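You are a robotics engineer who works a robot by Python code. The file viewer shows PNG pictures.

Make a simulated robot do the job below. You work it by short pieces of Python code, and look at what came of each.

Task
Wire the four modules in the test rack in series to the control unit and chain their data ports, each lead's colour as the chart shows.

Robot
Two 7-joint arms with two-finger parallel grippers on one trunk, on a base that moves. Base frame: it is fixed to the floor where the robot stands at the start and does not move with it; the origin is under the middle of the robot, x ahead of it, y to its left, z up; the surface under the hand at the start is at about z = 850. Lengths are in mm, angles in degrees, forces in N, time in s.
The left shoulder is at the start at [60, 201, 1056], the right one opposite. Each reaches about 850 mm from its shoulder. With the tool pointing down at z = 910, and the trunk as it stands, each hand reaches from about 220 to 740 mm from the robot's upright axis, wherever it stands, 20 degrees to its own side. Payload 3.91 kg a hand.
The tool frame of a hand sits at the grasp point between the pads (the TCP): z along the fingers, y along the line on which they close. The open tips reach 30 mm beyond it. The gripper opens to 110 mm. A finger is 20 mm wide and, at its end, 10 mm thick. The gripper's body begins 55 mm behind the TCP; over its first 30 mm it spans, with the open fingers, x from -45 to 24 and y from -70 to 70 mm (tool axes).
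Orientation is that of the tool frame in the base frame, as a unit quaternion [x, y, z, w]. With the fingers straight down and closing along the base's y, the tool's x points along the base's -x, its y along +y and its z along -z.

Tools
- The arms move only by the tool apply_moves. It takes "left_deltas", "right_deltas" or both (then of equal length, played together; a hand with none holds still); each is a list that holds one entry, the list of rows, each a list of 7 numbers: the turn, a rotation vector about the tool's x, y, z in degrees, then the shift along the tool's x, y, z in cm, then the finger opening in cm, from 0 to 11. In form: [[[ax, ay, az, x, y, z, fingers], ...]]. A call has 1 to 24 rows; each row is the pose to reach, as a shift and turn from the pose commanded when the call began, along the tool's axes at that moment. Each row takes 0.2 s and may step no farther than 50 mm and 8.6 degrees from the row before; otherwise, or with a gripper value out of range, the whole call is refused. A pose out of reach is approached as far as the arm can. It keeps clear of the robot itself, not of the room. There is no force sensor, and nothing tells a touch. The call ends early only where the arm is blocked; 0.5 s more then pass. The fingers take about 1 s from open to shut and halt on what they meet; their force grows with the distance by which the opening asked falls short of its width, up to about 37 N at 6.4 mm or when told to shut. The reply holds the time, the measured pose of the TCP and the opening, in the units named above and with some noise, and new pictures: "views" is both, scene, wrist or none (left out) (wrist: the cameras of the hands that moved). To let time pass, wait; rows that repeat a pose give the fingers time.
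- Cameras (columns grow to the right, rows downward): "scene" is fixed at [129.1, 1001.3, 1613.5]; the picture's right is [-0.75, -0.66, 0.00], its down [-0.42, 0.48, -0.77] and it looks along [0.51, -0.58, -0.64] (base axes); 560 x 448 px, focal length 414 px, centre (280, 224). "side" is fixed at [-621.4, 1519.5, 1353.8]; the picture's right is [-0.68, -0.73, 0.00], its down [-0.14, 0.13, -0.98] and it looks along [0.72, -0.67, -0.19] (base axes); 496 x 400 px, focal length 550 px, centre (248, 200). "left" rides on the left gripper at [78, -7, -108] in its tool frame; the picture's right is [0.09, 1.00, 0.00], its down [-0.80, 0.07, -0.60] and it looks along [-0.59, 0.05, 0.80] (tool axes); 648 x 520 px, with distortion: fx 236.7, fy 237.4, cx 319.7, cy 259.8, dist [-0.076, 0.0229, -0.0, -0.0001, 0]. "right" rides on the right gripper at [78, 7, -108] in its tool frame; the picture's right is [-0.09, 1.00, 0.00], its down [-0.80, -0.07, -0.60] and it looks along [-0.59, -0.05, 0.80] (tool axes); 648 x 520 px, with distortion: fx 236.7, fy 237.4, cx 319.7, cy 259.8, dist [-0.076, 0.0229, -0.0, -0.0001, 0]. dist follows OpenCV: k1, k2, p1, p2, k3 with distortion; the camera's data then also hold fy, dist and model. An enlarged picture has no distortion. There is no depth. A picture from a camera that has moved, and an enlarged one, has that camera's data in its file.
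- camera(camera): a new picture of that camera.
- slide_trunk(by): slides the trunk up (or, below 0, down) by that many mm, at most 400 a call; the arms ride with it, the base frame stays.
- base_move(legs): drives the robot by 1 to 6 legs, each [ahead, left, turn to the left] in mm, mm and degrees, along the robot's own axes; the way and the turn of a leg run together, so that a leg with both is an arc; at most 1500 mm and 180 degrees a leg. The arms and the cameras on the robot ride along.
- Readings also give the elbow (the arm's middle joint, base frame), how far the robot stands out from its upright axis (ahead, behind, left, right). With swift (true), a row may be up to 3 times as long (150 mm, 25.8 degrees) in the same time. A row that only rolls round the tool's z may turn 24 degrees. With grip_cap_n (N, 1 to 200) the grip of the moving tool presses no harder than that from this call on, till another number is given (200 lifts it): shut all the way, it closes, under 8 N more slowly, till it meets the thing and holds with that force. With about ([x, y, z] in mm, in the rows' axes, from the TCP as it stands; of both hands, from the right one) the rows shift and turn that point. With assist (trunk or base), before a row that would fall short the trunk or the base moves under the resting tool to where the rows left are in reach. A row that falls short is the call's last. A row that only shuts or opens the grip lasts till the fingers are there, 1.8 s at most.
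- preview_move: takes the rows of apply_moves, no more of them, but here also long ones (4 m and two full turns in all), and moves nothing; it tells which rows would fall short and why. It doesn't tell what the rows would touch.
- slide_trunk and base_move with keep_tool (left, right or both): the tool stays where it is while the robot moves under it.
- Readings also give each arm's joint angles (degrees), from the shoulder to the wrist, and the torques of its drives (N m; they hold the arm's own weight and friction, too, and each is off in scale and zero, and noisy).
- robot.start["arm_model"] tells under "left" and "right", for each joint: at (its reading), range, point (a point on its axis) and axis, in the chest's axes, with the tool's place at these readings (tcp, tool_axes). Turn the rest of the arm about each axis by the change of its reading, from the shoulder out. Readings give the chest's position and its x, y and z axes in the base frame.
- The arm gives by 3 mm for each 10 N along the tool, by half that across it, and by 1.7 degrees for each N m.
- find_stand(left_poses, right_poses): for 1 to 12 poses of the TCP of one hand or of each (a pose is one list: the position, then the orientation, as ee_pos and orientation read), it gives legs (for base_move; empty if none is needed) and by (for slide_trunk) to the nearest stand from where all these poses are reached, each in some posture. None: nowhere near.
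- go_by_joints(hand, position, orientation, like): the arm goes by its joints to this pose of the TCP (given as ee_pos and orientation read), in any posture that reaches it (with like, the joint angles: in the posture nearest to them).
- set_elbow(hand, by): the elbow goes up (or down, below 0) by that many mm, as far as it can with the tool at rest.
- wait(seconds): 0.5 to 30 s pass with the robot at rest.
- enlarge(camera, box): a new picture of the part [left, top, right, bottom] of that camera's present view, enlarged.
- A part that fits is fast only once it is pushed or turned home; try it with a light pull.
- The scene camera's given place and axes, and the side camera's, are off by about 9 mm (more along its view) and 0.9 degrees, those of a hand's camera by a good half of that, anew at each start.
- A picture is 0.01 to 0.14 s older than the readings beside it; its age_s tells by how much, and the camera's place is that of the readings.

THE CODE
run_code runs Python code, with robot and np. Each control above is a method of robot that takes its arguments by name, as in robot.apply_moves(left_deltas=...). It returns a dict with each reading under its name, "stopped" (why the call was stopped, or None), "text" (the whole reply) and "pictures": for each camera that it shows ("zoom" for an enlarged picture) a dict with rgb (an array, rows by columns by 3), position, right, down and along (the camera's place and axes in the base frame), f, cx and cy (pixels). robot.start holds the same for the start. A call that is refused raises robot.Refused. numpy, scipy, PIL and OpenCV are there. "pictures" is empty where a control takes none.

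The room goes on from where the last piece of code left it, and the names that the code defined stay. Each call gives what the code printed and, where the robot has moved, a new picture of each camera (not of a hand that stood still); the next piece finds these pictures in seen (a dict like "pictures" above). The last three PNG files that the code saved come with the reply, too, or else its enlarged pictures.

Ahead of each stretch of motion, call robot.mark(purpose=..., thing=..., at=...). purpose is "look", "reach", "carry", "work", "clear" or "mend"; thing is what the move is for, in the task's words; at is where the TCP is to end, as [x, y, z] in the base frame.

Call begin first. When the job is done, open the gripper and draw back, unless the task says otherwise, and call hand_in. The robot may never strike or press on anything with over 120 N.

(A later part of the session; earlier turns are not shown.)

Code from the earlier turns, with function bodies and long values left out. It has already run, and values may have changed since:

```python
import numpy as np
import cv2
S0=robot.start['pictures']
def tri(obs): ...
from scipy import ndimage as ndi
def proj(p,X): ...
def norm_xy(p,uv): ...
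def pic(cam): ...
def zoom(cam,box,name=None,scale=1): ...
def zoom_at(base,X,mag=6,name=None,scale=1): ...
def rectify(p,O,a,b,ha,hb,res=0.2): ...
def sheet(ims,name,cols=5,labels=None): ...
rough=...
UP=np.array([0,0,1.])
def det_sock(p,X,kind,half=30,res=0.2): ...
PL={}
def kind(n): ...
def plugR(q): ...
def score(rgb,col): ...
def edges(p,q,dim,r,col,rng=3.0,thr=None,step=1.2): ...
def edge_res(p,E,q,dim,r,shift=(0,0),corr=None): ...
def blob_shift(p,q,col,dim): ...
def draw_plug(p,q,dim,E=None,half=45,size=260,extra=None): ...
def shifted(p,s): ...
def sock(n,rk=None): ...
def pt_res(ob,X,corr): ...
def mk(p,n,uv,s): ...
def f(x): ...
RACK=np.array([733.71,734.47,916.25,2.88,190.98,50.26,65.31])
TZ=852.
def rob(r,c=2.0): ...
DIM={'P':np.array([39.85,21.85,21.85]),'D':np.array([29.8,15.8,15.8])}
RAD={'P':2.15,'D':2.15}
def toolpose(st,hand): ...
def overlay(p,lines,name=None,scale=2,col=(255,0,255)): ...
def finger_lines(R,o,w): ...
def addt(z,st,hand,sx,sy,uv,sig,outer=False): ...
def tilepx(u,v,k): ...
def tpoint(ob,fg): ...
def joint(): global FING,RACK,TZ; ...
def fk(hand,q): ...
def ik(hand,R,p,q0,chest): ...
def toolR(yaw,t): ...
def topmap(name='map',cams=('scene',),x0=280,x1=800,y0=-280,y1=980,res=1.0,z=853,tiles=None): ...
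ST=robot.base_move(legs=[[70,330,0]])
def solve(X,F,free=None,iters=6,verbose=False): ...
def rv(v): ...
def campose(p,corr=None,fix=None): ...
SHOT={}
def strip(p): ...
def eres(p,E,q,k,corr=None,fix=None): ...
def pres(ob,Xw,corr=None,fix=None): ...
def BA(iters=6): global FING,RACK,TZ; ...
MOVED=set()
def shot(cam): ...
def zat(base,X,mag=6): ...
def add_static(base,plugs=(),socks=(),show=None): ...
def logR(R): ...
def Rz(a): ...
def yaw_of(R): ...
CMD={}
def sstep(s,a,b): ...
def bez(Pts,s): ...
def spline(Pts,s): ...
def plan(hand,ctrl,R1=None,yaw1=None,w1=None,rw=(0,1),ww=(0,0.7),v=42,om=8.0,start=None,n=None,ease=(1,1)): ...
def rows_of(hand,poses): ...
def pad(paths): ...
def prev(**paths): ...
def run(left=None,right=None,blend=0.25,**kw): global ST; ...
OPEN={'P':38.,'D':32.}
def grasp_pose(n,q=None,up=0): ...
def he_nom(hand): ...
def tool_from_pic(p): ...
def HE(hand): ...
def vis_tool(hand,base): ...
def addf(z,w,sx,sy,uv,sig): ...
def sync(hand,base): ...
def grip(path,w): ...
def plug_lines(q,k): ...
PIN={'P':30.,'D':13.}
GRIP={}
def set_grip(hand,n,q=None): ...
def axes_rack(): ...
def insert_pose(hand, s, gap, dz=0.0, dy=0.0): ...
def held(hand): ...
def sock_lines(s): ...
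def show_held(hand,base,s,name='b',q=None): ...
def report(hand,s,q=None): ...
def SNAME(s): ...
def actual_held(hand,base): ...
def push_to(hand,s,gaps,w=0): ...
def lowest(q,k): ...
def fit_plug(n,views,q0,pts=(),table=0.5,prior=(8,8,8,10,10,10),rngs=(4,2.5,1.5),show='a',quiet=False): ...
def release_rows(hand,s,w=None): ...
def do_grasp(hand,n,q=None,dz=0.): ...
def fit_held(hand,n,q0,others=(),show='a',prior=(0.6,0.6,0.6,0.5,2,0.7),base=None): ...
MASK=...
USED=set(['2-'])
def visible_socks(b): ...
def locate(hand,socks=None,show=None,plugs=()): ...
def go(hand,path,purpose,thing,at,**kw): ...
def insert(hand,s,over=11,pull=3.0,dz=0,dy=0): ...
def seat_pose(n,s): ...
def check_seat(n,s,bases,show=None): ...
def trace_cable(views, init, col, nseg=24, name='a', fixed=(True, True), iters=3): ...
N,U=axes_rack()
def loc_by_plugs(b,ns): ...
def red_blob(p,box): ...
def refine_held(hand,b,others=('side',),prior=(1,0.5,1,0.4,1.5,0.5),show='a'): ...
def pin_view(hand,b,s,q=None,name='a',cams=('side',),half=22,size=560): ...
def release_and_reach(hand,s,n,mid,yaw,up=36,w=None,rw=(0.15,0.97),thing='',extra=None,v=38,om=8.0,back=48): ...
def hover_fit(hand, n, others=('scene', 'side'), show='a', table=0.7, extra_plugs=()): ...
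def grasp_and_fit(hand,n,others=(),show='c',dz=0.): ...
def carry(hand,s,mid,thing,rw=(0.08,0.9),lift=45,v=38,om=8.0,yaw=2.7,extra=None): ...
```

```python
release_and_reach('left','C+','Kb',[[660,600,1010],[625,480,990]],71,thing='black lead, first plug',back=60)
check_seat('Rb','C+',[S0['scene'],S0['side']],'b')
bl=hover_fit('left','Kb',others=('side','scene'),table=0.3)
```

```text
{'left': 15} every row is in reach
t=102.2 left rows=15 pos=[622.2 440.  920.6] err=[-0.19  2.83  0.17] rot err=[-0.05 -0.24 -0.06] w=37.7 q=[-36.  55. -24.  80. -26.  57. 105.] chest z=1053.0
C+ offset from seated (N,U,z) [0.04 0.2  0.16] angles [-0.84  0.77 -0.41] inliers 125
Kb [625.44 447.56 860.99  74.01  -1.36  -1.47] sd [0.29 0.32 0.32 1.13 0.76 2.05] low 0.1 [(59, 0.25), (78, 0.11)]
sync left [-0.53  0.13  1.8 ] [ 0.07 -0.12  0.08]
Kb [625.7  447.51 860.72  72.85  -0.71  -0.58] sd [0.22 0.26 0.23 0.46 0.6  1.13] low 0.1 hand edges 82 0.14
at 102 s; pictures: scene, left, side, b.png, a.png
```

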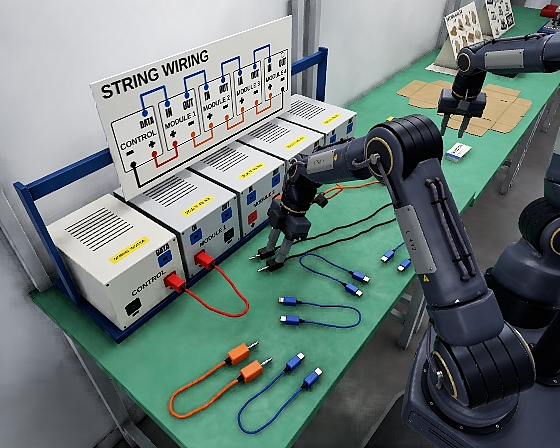

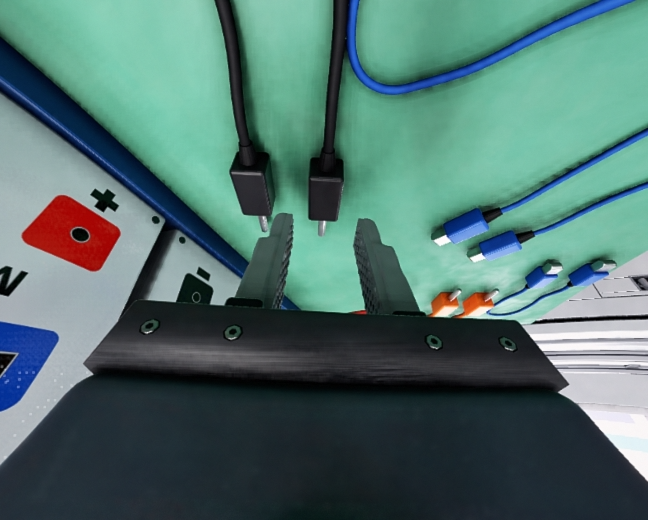

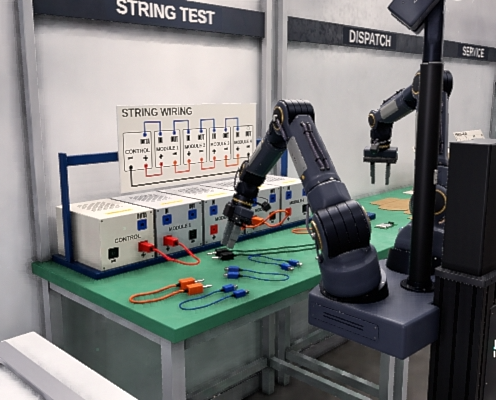

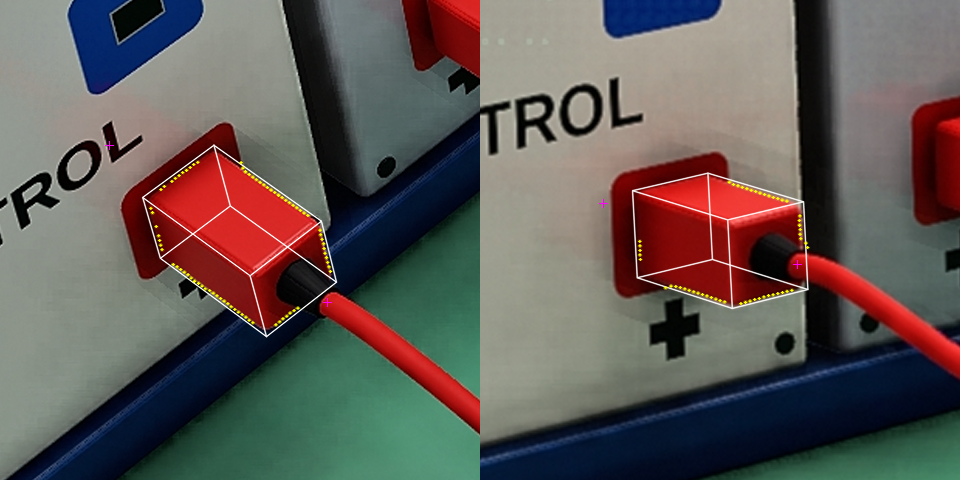

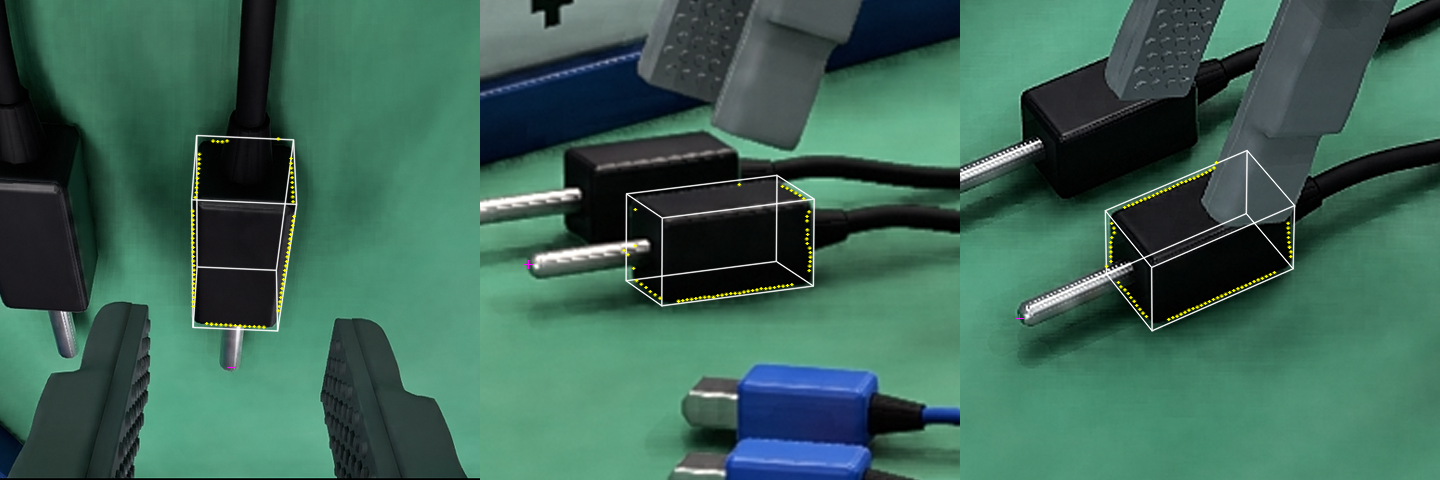

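```python
def det_dot(p,X,half=7,res=0.1):
    N,U=axes_rack(); im,A_,B_=rectify(p,X,-U,-UP,half,half,res); g=ndi.gaussian_filter(im.astype(float).sum(2),1.5)
    n=len(A_); yy,xx=np.mgrid[:n,:n]; rr=np.hypot(xx-n//2,yy-n//2)*res
    lo=np.percentile(g[rr<4],8); hi=np.percentile(g[rr<6.5],70); m=ndi.binary_fill_holes(g<(lo+hi)/2); m=ndi.binary_opening(m,iterations=6); lab,k=ndi.label(m)
    if k==0: return None,im,0
    cs=np.array(ndi.center_of_mass(m,lab,range(1,k+1))); j=np.argmin(np.hypot(*(cs-n//2).T)); mm=lab==j+1
    ys,xs=np.nonzero(mm); ar=mm.sum()*res*res; ev=np.linalg.eigvalsh(np.cov(xs,ys)); out=im.copy(); out[mm^ndi.binary_erosion(mm)]=(255,255,0)
    ok=ys.min()>0 and xs.min()>0 and ys.max()<n-1 and xs.max()<n-1 and ev[1]/ev[0]<2.2
    return (proj(p,X-U*(A_[0]+cs[j][1]*res)-UP*(B_[0]+cs[j][0]*res)) if ok else None),out,round(float(2*np.sqrt(ar/np.pi)),1)
N,U=axes_rack()
def unit_c(i): return np.array(RACK[:3])-U*RACK[4]*i
ims=[]
for i in(0,1):
    for a,b in[(1,-45),(-1,-45),(1,101),(-1,101)]:
        X=unit_c(i)+U*a*82+UP*b; ob=[]
        for c in('scene','side'):
            z=zoom_at(S0[c],X,6); uv,out,d=det_dot(z,X,half=10); ims.append(out)
            if uv is not None: ob.append((z,uv))
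        if len(ob)==2:
            Y,r=tri(ob); print(i,a,b,np.array([N,U,UP])@(Y-unit_c(i)),r,d)
sheet(ims,'a',8)
```

```text
0 1 101 [-0.35 82.09 97.1 ] [0.0, 0.0] 6.0
0 -1 101 [ -0.47 -81.84  97.21] [0.0, 0.0] 5.9
1 1 101 [-0.42 82.16 97.12] [0.0, 0.0] 6.1
1 -1 101 [ -0.51 -81.79  97.17] [0.0, 0.0] 6.0
at 102 s; pictures: a.png
```

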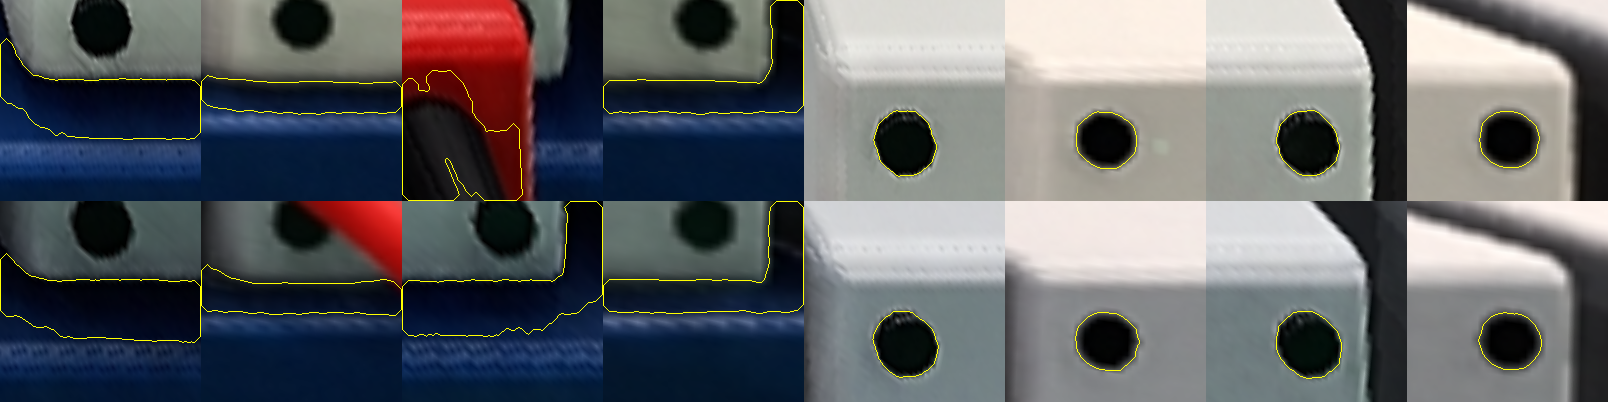

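```python
def screws():
    N,U=axes_rack(); return {f's{i}{"L" if a>0 else "R"}{"t" if b>0 else "b"}':unit_c(i)+U*(a*82+0.15)+UP*b-N*0.45 for i in range(5) for a in(1,-1) for b in(97.15,-36.9)}
def in_view(b,X,mx,mz):
    N,U=axes_rack(); R,o=campose(b); X=np.array([X+U*a*mx+UP*c*mz for a in(-1,1) for c in(-1,1)]); Y=(X-o)@R
    if (Y[:,2]<30).any() or (np.abs(Y[:,:2]/Y[:,2:])>1.6).any(): return False
    uv=proj(b,X)
    if uv.min()<2 or uv[:,0].max()>646 or uv[:,1].max()>518: return False
    return not any(cv2.pointPolygonTest(MASK[b['cam']],(float(u),float(v)),False)>=0 for u,v in uv)
import warnings; warnings.filterwarnings('ignore')
def locate(hand,socks=None,show=None,plugs=()):
    b=shot(hand); SHOT[b['shot']]=np.zeros(6); R,o=campose(b); feats=[]
    for n in rough:
        if n not in USED and in_view(b,sock(n),19,17): feats.append((n,sock(n)))
    for n,X in screws().items():
        if in_view(b,X,5,5) and np.linalg.norm(X-o)<330: feats.append((n,X))
    zs={n:zat(b,X,float(np.clip(((X-o)@R[:,2])/(60 if n[0]!='s' else 35),2,6))) for n,X in feats}
    for it in range(2):
        obs=[];ims=[];labs=[]
        for n,X in feats:
            z=zs[n]
            if n[0]=='s':
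                uv,out,d=det_dot(z,X,half=6); ok=uv is not None and abs(d-5.9)<0.7; sg=1.5
            else:
                uv,out,d=det_sock(z,X,n[1] if n[1] in '+-' else 'D',half=26); ok=uv is not None and abs(d[0]-33.8)<1.0 and abs(d[1]-31.2)<1.0; sg=1.0
            ims.append(out); labs.append(f'{n} {d}')
            if ok: obs.append((X,dict(p=strip(z),name=n,xy=norm_xy(z,uv),sig=sg/z['f'])))
        Xs={'s':SHOT[b['shot']].copy()}; F=[(['s'],lambda v:v/np.array([.15,.15,.15,1.5,1.5,1.5]),None)]+[(['s'],lambda fx,X=X,ob=ob:pres(ob,X,None,fx),2) for X,ob in obs]
        sd=solve(Xs,F,iters=10); SHOT[b['shot']]=Xs['s']
    print(b['shot'],SHOT[b['shot']],'sd',sd['s'][3:],{ob['name']:round(float(np.linalg.norm(pres(ob,X))),1) for X,ob in obs})
    if show: sheet(ims,show,6,labs)
    return b
PL['Kb'][2]=TZ+11; PL['Kb'][4]=0; CMD['left']['p']=CMD['left']['p']-[0,0,0.4]
bl=grasp_and_fit('left','Kb',['side'])
bl=carry('left','C-',[[605,520,990],[590,700,995],[615,772,955]],'black lead',lift=60,rw=(0.3,0.9))
```

```text
t=104.2 left rows=7 pos=[624.5 437.1 883.7] err=[ 1.77 -0.78 -0.74] rot err=[ 0.14  0.21 -0.2 ] w=20.8 q=[-34.  60. -24.  79. -25.  54. 108.] chest z=1053.0
Kb [625.56 447.96 860.93  72.82  -0.08  -0.01] sd [0.14 0.27 0.17 0.37 0.48 0.58] low 0.6 [(72, 0.18), (50, 0.41)]
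grip [-0.89  0.27 25.71] [-0.01 -0.08 -0.03]
{'left': 16} every row is in reach
t=107.9 left rows=16 pos=[667.8 770.8 937.2] err=[ 2.42 -1.18 -0.36] rot err=[ 0.05  0.02 -0.05] w=20.8 q=[ 23.  39.  -0.  73. -15.  41. -16.] chest z=1053.9
left29 [-0.03  0.01 -0.05 -0.66 -0.97  0.17] sd [1.13 0.98 0.92] {'s1Lb': 0.1}
sync left [ 2.2  -0.19 -1.17] [ 0.1   0.01 -0.13]
tip (N,U,z) [-4.22 -0.72 -1.27] front [-34.22  -0.65  -1.26] ang [-0.15  0.01  0.11]
at 108 s; pictures: scene, left, side, c.png, b.png, a.png
```

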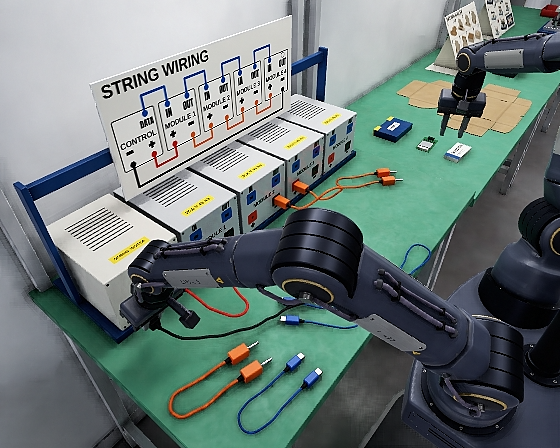

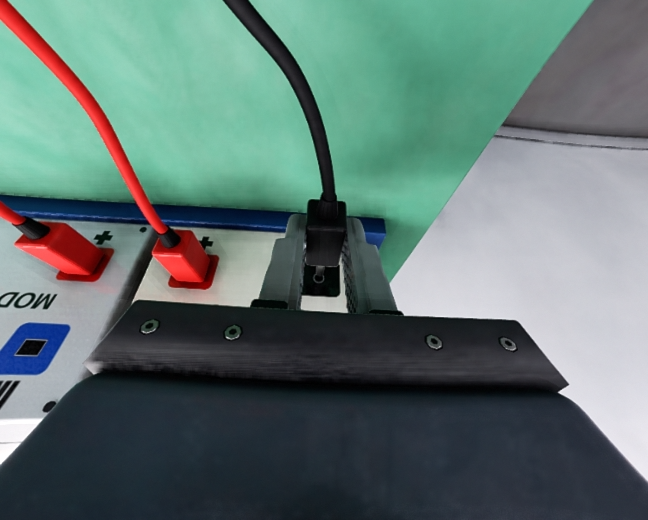

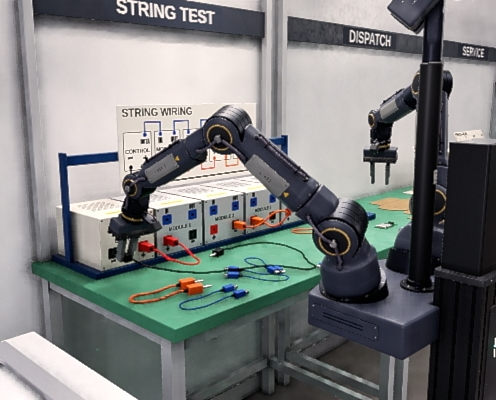

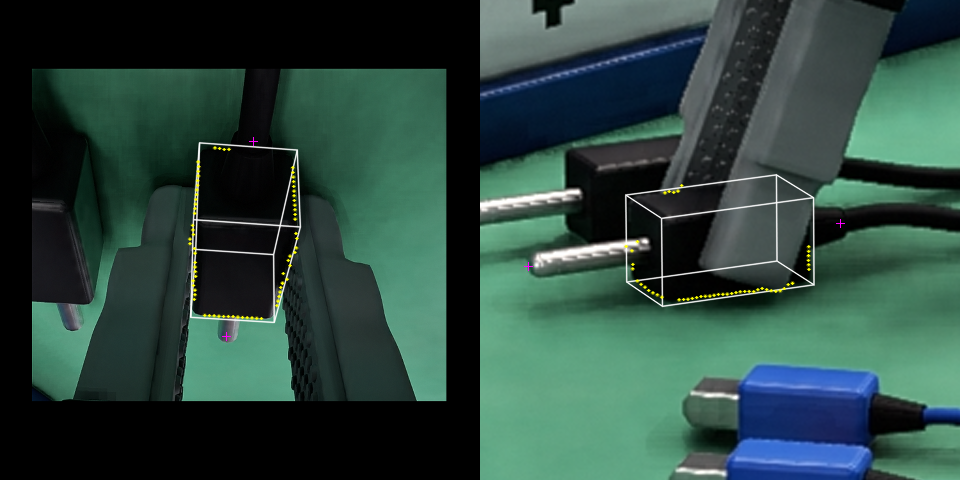

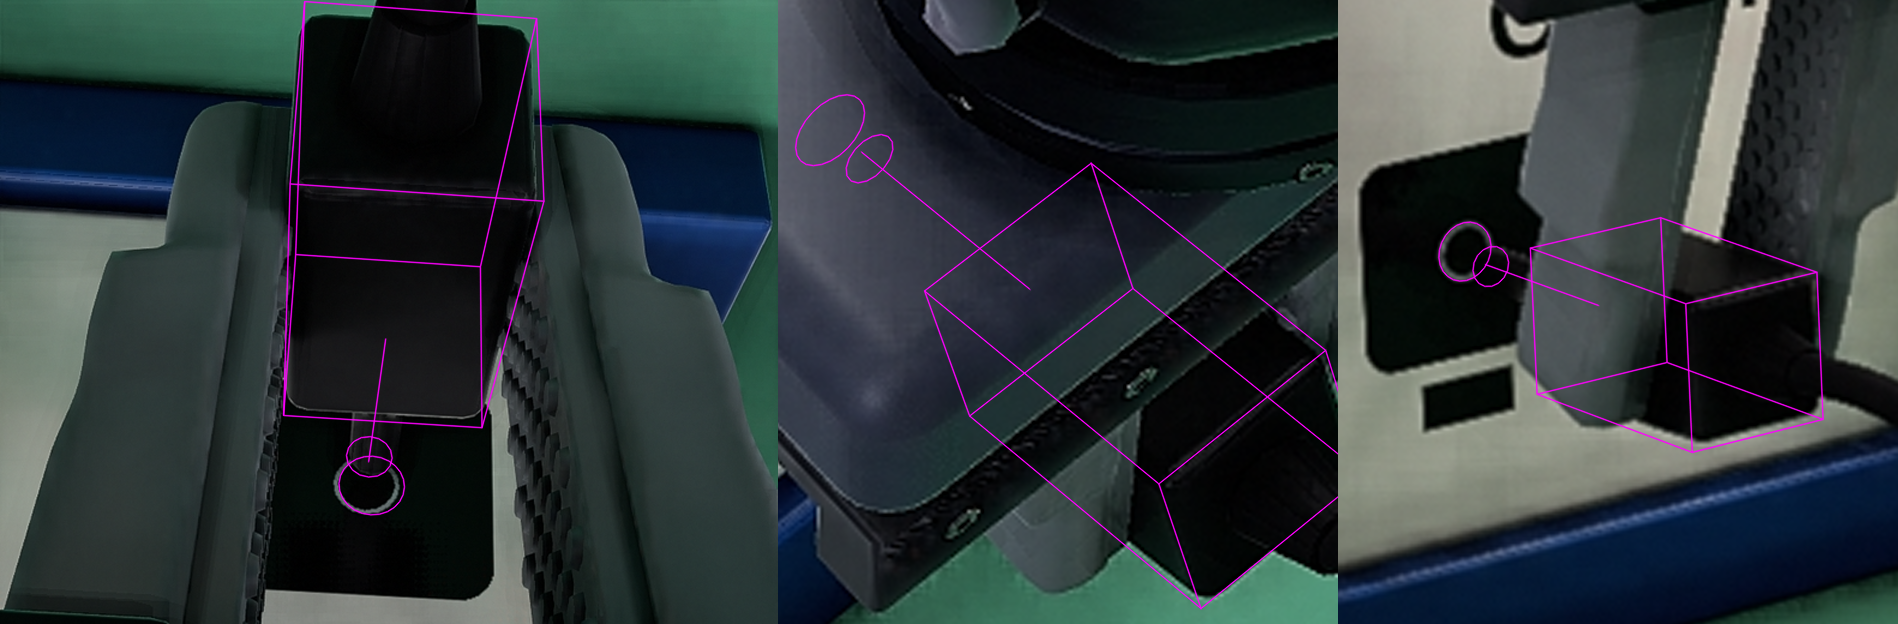

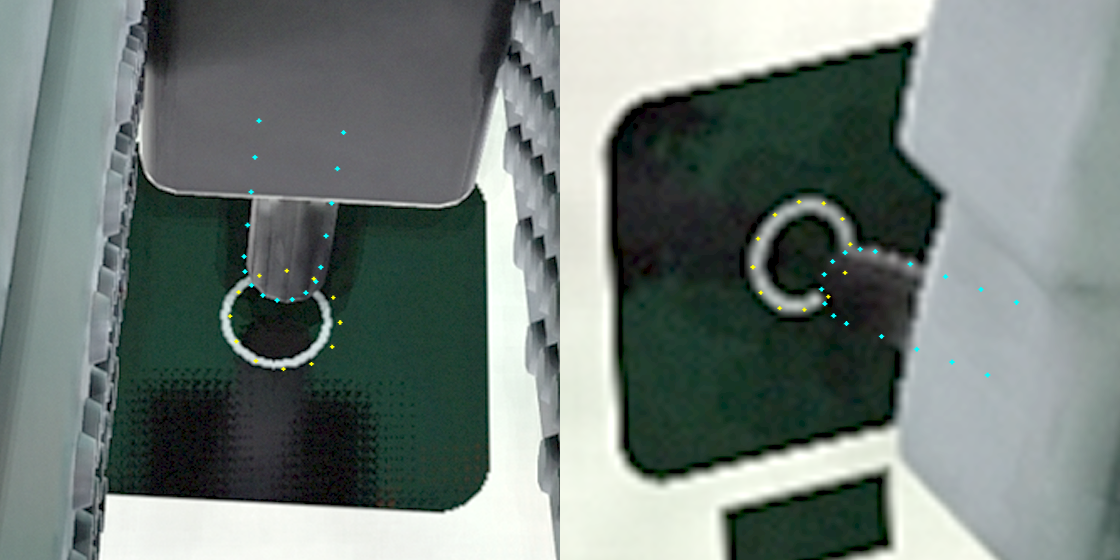

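```python
def det_ring(z,s,rng=3.0):
    N,U=axes_rack(); X=sock(s)-N*0.3; res=0.1; im,A_,B_=rectify(z,X,-U,-UP,13,11,res); g=ndi.gaussian_filter(im.min(2).astype(float),1.0)
    if s[1] in '+-':
        a=np.linspace(0,2*np.pi,60,endpoint=False); nn=np.column_stack([np.cos(a),np.sin(a)]); Pn=nn*4.1
    else:
        Pn=np.array([(x,sg*5.0) for x in np.linspace(-6,6,13) for sg in(1,-1)]+[(sg*7.0,y) for y in np.linspace(-4,4,13) for sg in(1,-1)]); nn=np.array([(0,np.sign(p[1])) for p in Pn[:26]]+[(np.sign(p[0]),0) for p in Pn[26:]],float)
    sm=lambda Q:ndi.map_coordinates(g,[(Q[...,1]-B_[0])/res,(Q[...,0]-A_[0])/res],order=1,mode='nearest')
    d=np.stack(np.meshgrid(*[np.arange(-rng,rng+.01,0.05)]*2),-1); Q=d[:,:,None,:]+Pn
    v=np.clip(sm(Q)-np.maximum(sm(Q+nn*0.8),sm(Q-nn*0.8)),0,None).mean(-1); i,j=np.unravel_index(v.argmax(),v.shape)
    return proj(z,X-U*d[i,j,0]-UP*d[i,j,1]),X,v.max(),d[i,j]
def locate(hand,target=None,show=None,b=None):
    b=b or shot(hand); SHOT[b['shot']]=np.zeros(6); R,o=campose(b); feats=[]
    for n in rough:
        if n not in USED and in_view(b,sock(n),19,17): feats.append((n,sock(n)))
    for n,X in screws().items():
        if in_view(b,X,5,5) and np.linalg.norm(X-o)<330: feats.append((n,X))
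    zs={n:zat(b,X,float(np.clip(((X-o)@R[:,2])/(60 if n[0]!='s' else 35),2,6))) for n,X in feats}
    zt=zat(b,sock(target),6) if target else None
    for it in range(2):
        obs=[];ims=[];labs=[]
        for n,X in feats:
            z=zs[n]
            if n[0]=='s':
                uv,out,d=det_dot(z,X,half=6); ok=uv is not None and abs(d-5.9)<0.9; sg=2.5
            else:
                uv,out,d=det_sock(z,X,n[1] if n[1] in '+-' else 'D',half=26); ok=uv is not None and abs(d[0]-33.8)<1.0 and abs(d[1]-31.2)<1.0; sg=1.0
            ims.append(out); labs.append(f'{n} {d}')
            if ok: obs.append((X,dict(p=strip(z),name=n,xy=norm_xy(z,uv),sig=sg/z['f'])))
        if target:
            uv,X,v,d=det_ring(zt,target)
            if v>8: obs.append((X,dict(p=strip(zt),name='ring',xy=norm_xy(zt,uv),sig=1.5/zt['f'])))
        Xs={'s':SHOT[b['shot']].copy()}; F=[(['s'],lambda v:v/np.array([.15,.15,.15,1.5,1.5,1.5]),None)]+[(['s'],lambda fx,X=X,ob=ob:pres(ob,X,None,fx),4 if it==0 else 2) for X,ob in obs]
        sd=solve(Xs,F,iters=15); SHOT[b['shot']]=Xs['s']
    print(b['shot'],SHOT[b['shot']],'sd',sd['s'][3:],{ob['name']:round(float(np.linalg.norm(pres(ob,X))),1) for X,ob in obs})
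    if show and ims: sheet(ims,show,6,labs)
    return b
def carry(hand,s,mid,thing,rw=(0.08,0.9),lift=45,v=38,om=8.0,yaw=2.7,extra=None,cams=('side',)):
    k=kind(GRIP[hand]['n']); Ri,pi_=insert_pose(hand,s,PIN[k]+8); c=CMD[hand]['p']
    path=plan(hand,[c+[0,0,lift]]+list(mid)+[pi_-N*32+[0,0,2],pi_],Ri,yaw,rw=rw,v=v,om=om)
    go(hand,path,'carry',thing+' to '+SNAME(s),insert_pose(hand,s,0.4)[1],**(extra or {}))
    b=locate(hand,s); sync(hand,b); report(hand,s); show_held(hand,b,s); pin_view(hand,b,s,cams=cams); return b
bl=locate('left','C-',show='c'); sync('left',bl); report('left','C-'); pin_view('left',bl,'C-')
```

```text
left30 [-0.05  0.01 -0.03 -1.37 -0.33  0.49] sd [0.63 0.52 0.52] {'s1Lb': 0.4, 'ring': 0.2}
sync left [-0.71  0.64  0.31] [-0.03  0.    0.02]
tip (N,U,z) [-4.9  -0.05 -0.95] front [-34.9    0.02  -0.95] ang [-0.13  0.01  0.08]
at 108 s; pictures: c.png, a.png
```

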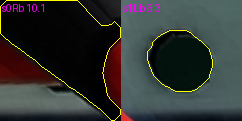

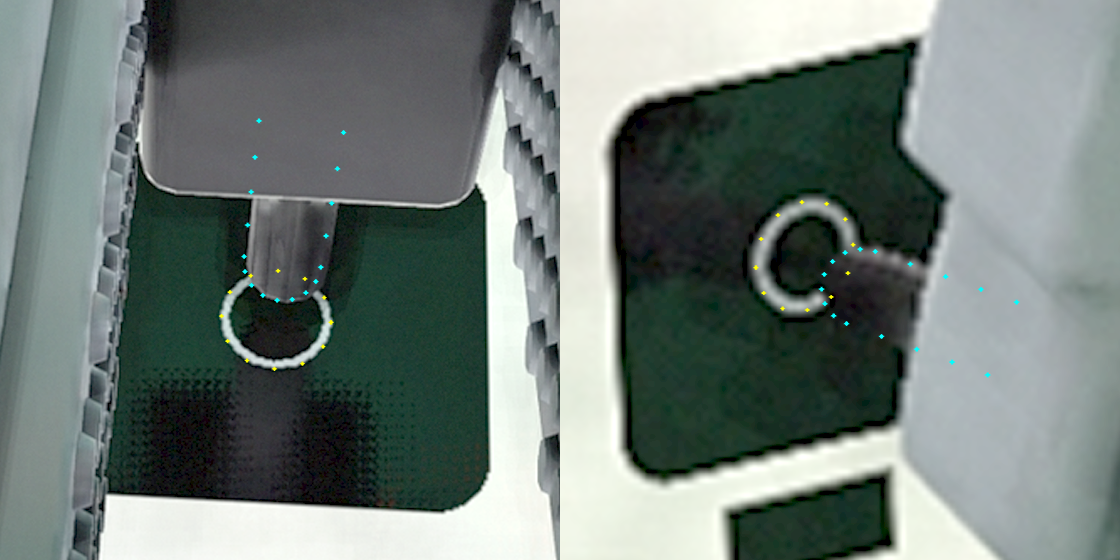

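```python
bl=insert('left','C-',dy=-0.3)
topmap('map')
```

```text
t=110.5 left rows=11 pos=[703.5 774.1 936.5] err=[ 4.15  0.81 -1.06] rot err=[ 0.13 -0.45  0.2 ] w=20.8 q=[ 22.  44.   0.  64. -14.  44. -15.] chest z=1054.1
torque change [-0.56 -0.36 -0.37  2.63  0.14  1.8  -0.08]
left31 [ 0.01  0.01  0.01 -0.73  0.63  0.04] sd [0.53 0.6  0.55] {'s0Lb': 0.2, 's1Lb': 0.1}
tool vs cmd (N,U,z) [ 3.03  0.11 -0.53] [ 0.02 -0.58  0.2 ]
tip (N,U,z) [30.27  0.02  0.08] front [ 0.27 -0.09 -0.22] ang [ 0.2  -0.58 -0.01]
at 110 s; pictures: scene, left, side, b.png, map.png
```

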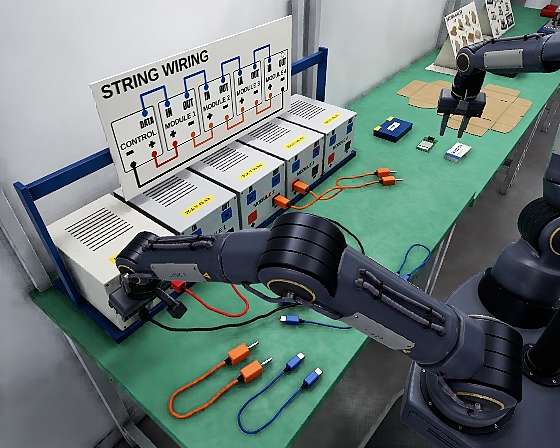

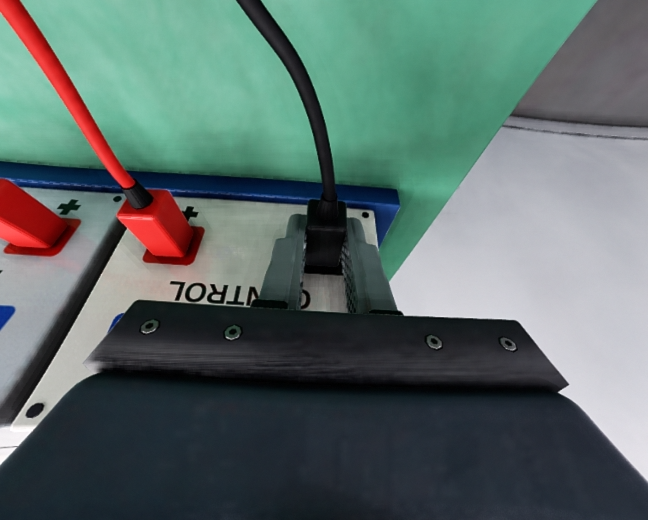

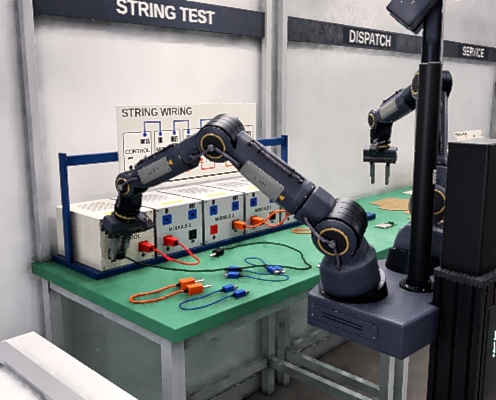

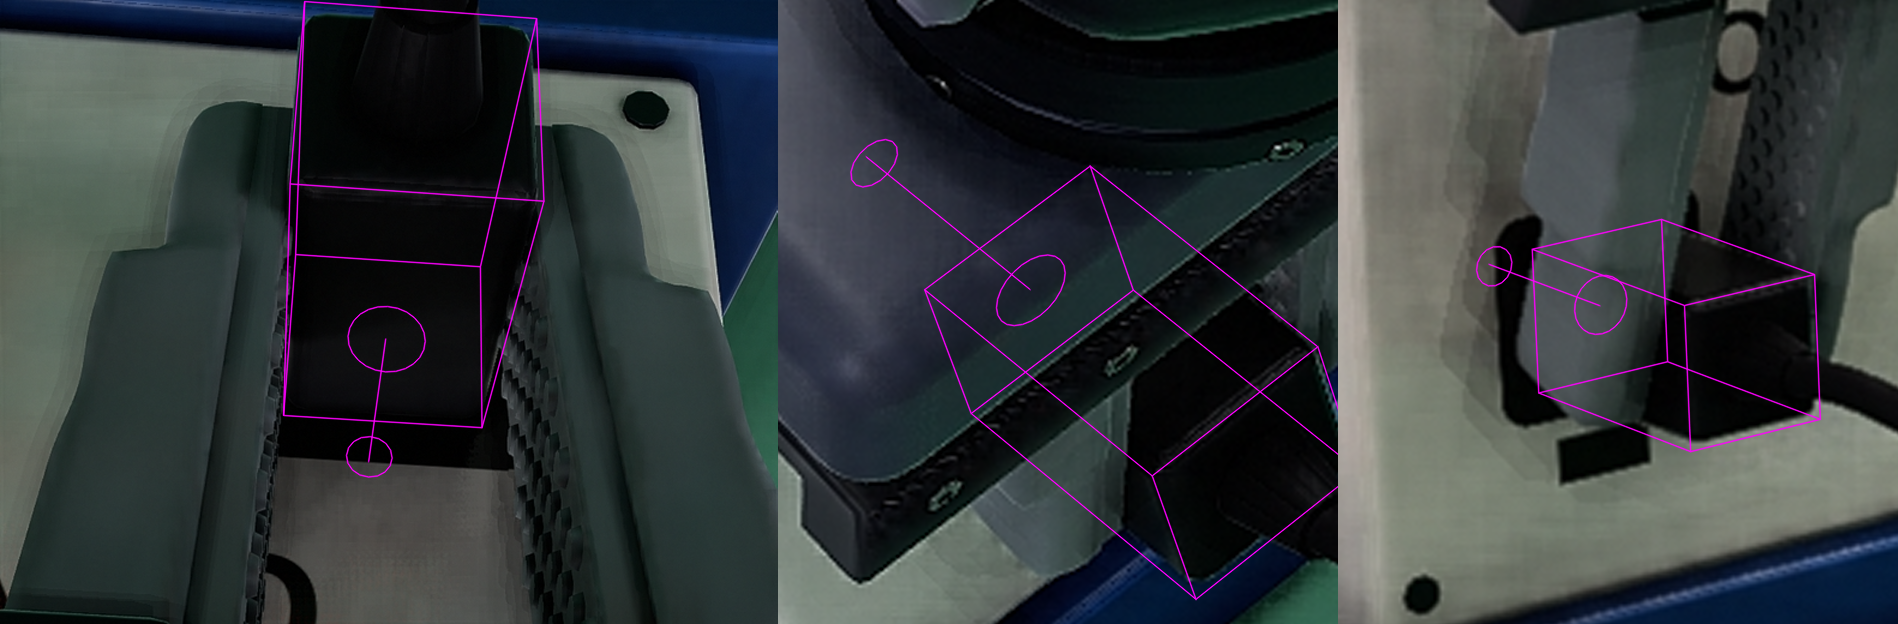

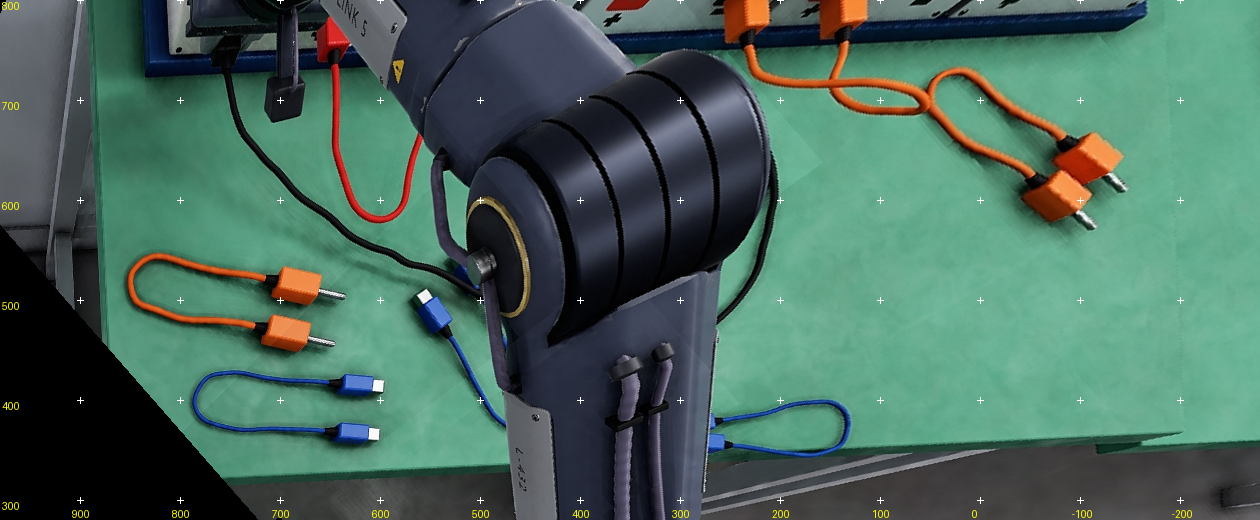

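```python
zoom('side',[195,228,335,310],'a',2.4); zoom('scene',[330,215,450,300],'b',1.6); zoom('right',[0,0,648,300],'c',1)
```

```text
at 110 s; pictures: a.png, b.png, c.png
```

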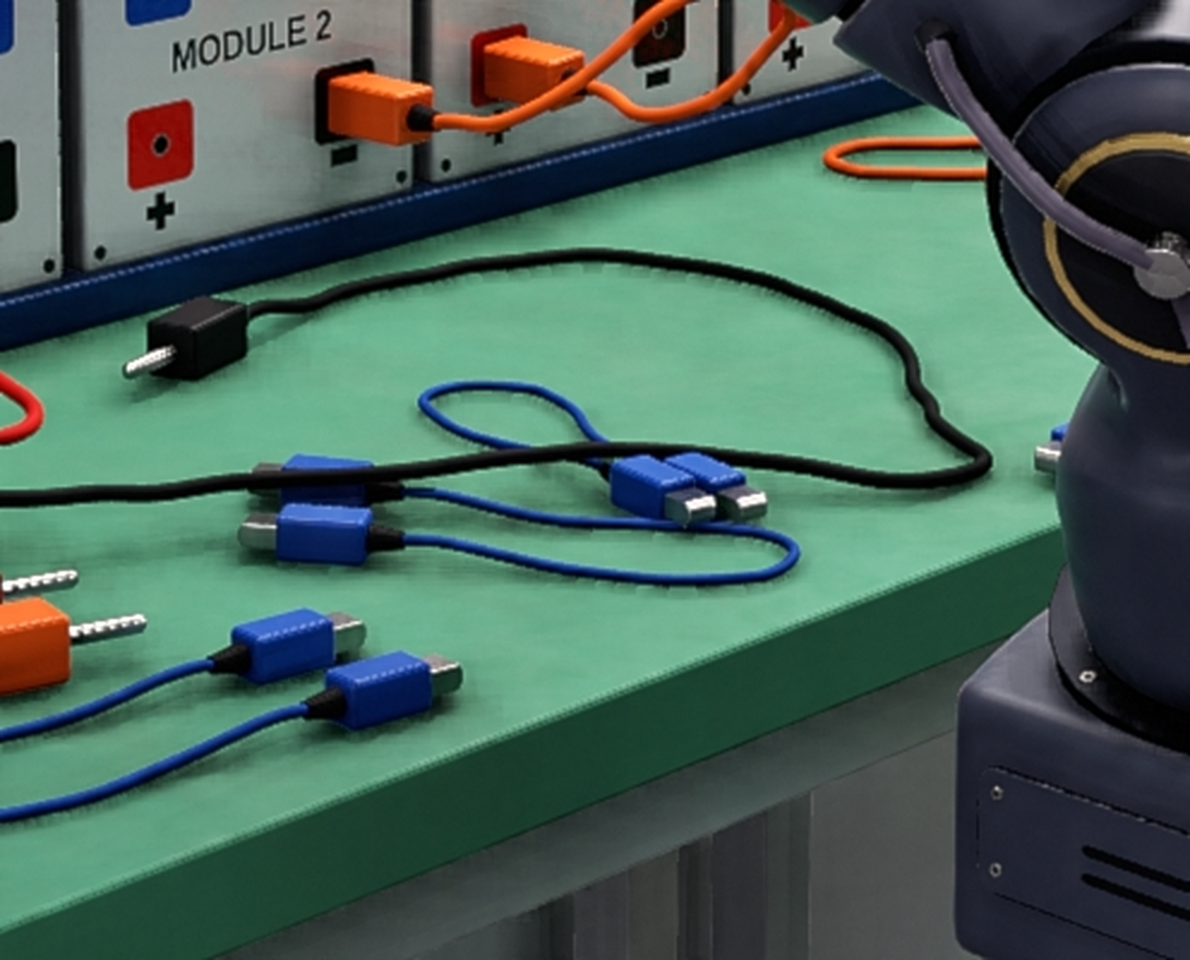

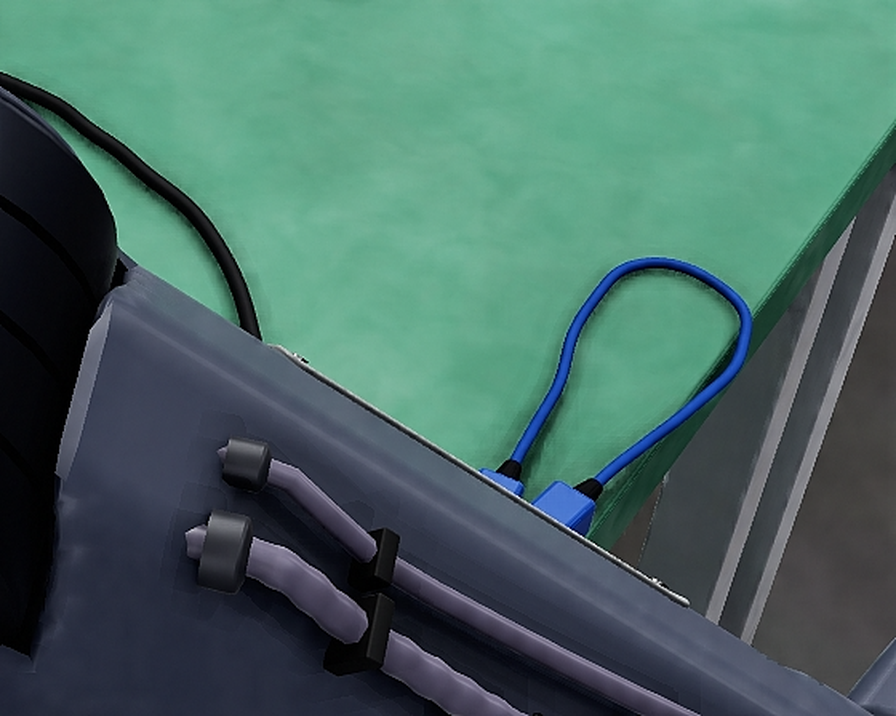

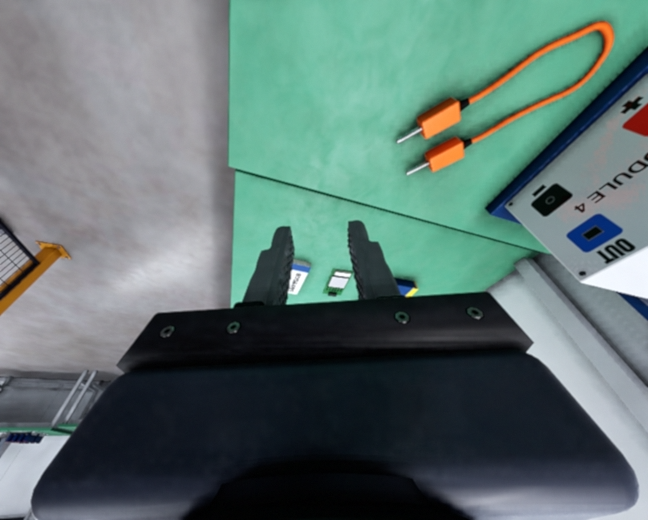

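```python
Rg,pg=grasp_pose('O3b',up=45); rel=release_rows('left','C-'); c=rel[-1]
pl=rel+plan('left',[c['p']-c['R'][:,2]*60,[590,770,1010],pg+[10,10,50],pg],Rg,-103,38.,rw=(0.18,0.97),start=c,v=38)
Rg,pg=grasp_pose('O1a',up=36)
pr=plan('right',[[570,-120,1050],pg+[0,0,45],pg],Rg,-129,38.,n=14)
r=prev(left=pl,right=pr)
if 'every row' in r['text']:
    robot.mark(purpose='reach',thing='orange leads, first plugs',at=list(map(float,grasp_pose('O1a')[1]))); run(left=pl,right=pr)
    br=hover_fit('right','O1a',others=(),table=0.2)
    check_seat('Kb','C-',[S0['scene'],S0['side']],'b'); topmap('map')
```

```text
{'left': 19, 'right': 19} every row is in reach
t=115.4 left rows=19 pos=[466.6 705.5 930.4] err=[ 0.72 -2.06  0.97] rot err=[-0.32 -0.01  0.24] w=37.7 q=[  51.   27.   27.   96.  -14.   65. -121.] chest z=1053.3
t=115.4 right rows=19 pos=[643.6 -86.9 920.8] err=[0.79 0.9  0.37] rot err=[-0.26 -0.13  0.14] w=37.0 q=[ -9.  65. -61.  53.  14.  77. 103.] chest z=1053.3
sync right [-0.09  0.15  0.43] [-0.05 -0.06  0.06]
O1a [ 636.44  -95.54  860.64 -128.89    0.81    0.54] sd [0.99 1.   0.42 0.43 1.17 0.89] low 0.0 hand edges 83 0.05
C- offset from seated (N,U,z) [ 0.28 -0.22  0.07] angles [ 0.07  0.18 -0.8 ] inliers 79
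at 115 s; pictures: scene, right, left, side, a.png, b.png, map.png
```

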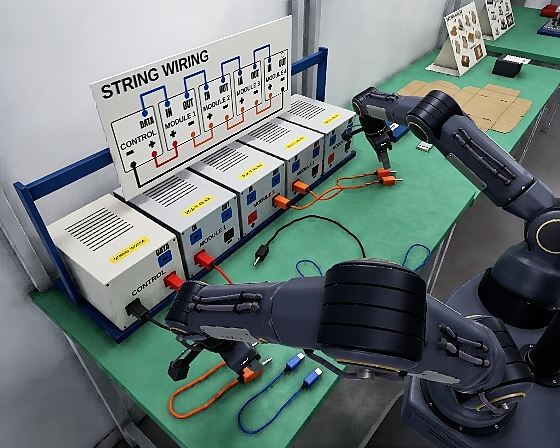

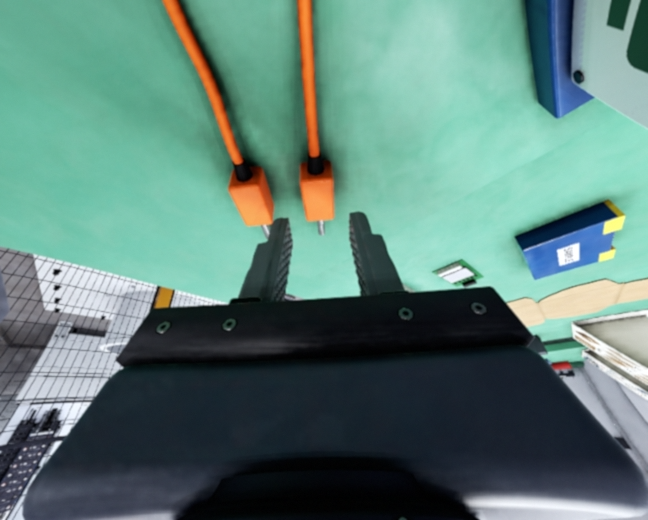

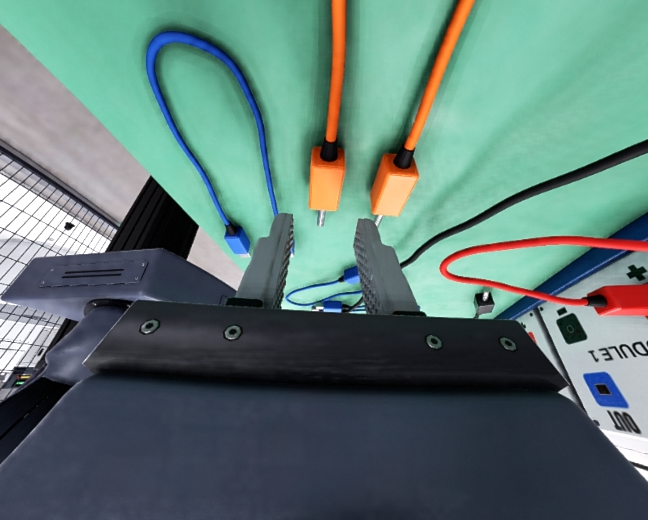

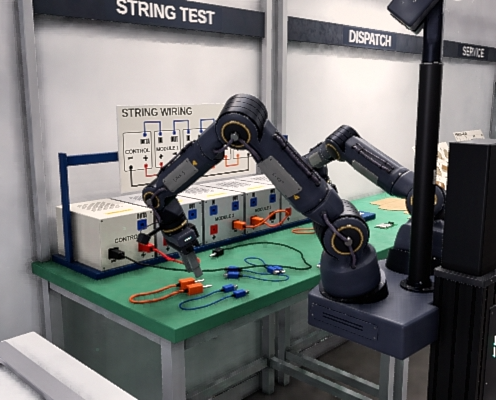

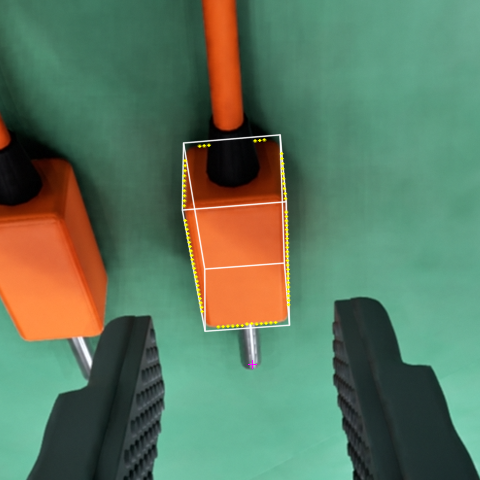

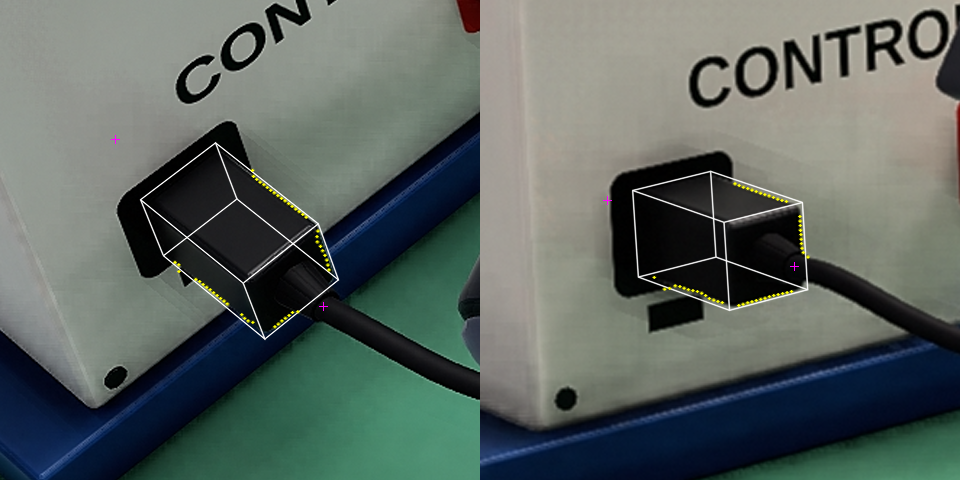

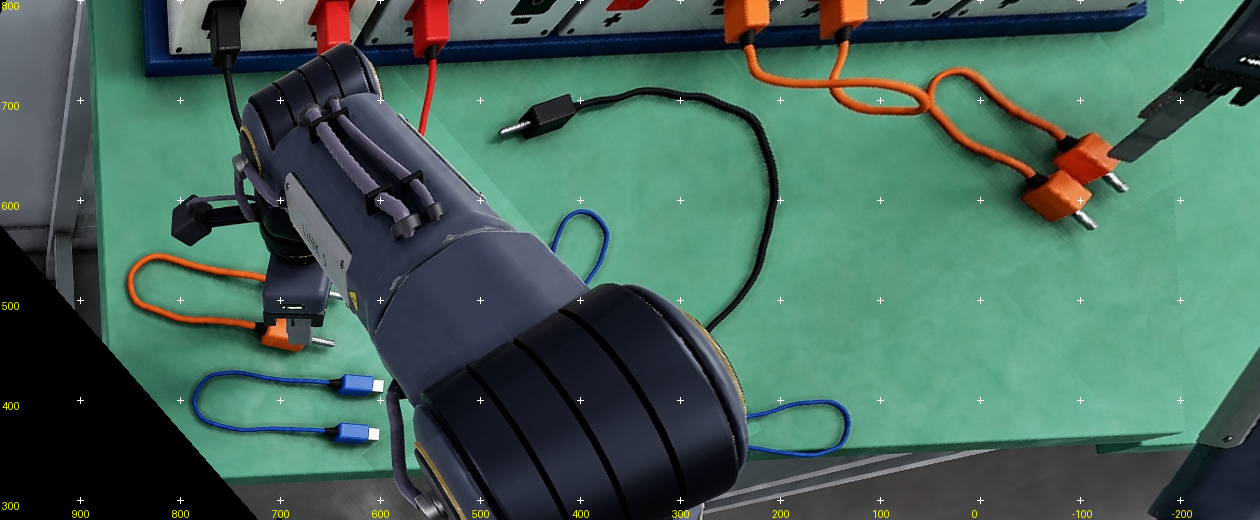

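```python
PL['O1a'][4]=0.3; MOVED.add('O1b')
br=grasp_and_fit('right','O1a',[])
c=CMD['right']['p']; p1=np.array([678,-60,975.])
path=plan('right',[c+[0,0,45],[640,-150,965],[675,-140,980],p1],toolR(-5,22),-5,rw=(0.08,1),v=38)
go('right',path,'carry','orange lead to module 3 minus',insert_pose('right','3-',0.4)[1])
zoom_at(S0['scene'],[640,0,900],3.5,'a',1.8);
```

```text
t=117.5 right rows=7 pos=[640.  -87.4 885.1] err=[-2.69  0.4   0.27] rot err=[-0.19 -0.21 -0.27] w=20.7 q=[ -8.  68. -60.  54.  15.  73. 104.] chest z=1053.3
O1a [ 636.29  -95.52  860.34 -128.77    0.44   -0.06] sd [0.27 0.3  0.3  0.33 0.51 0.55] low -0.1 [(79, 0.12)]
grip [-0.26 -0.12 26.46] [-0.06  0.14  0.12]
{'right': 18} every row is in reach
t=121.7 right rows=18 pos=[678.2 -61.6 975.5] err=[ 0.2 -1.6  0.5] rot err=[ 0.03 -0.17 -0.02] w=20.8 q=[  3.  37. -21.  75.  -0.  42. -16.] chest z=1053.0
at 122 s; pictures: scene, right, side, c.png, a.png
```

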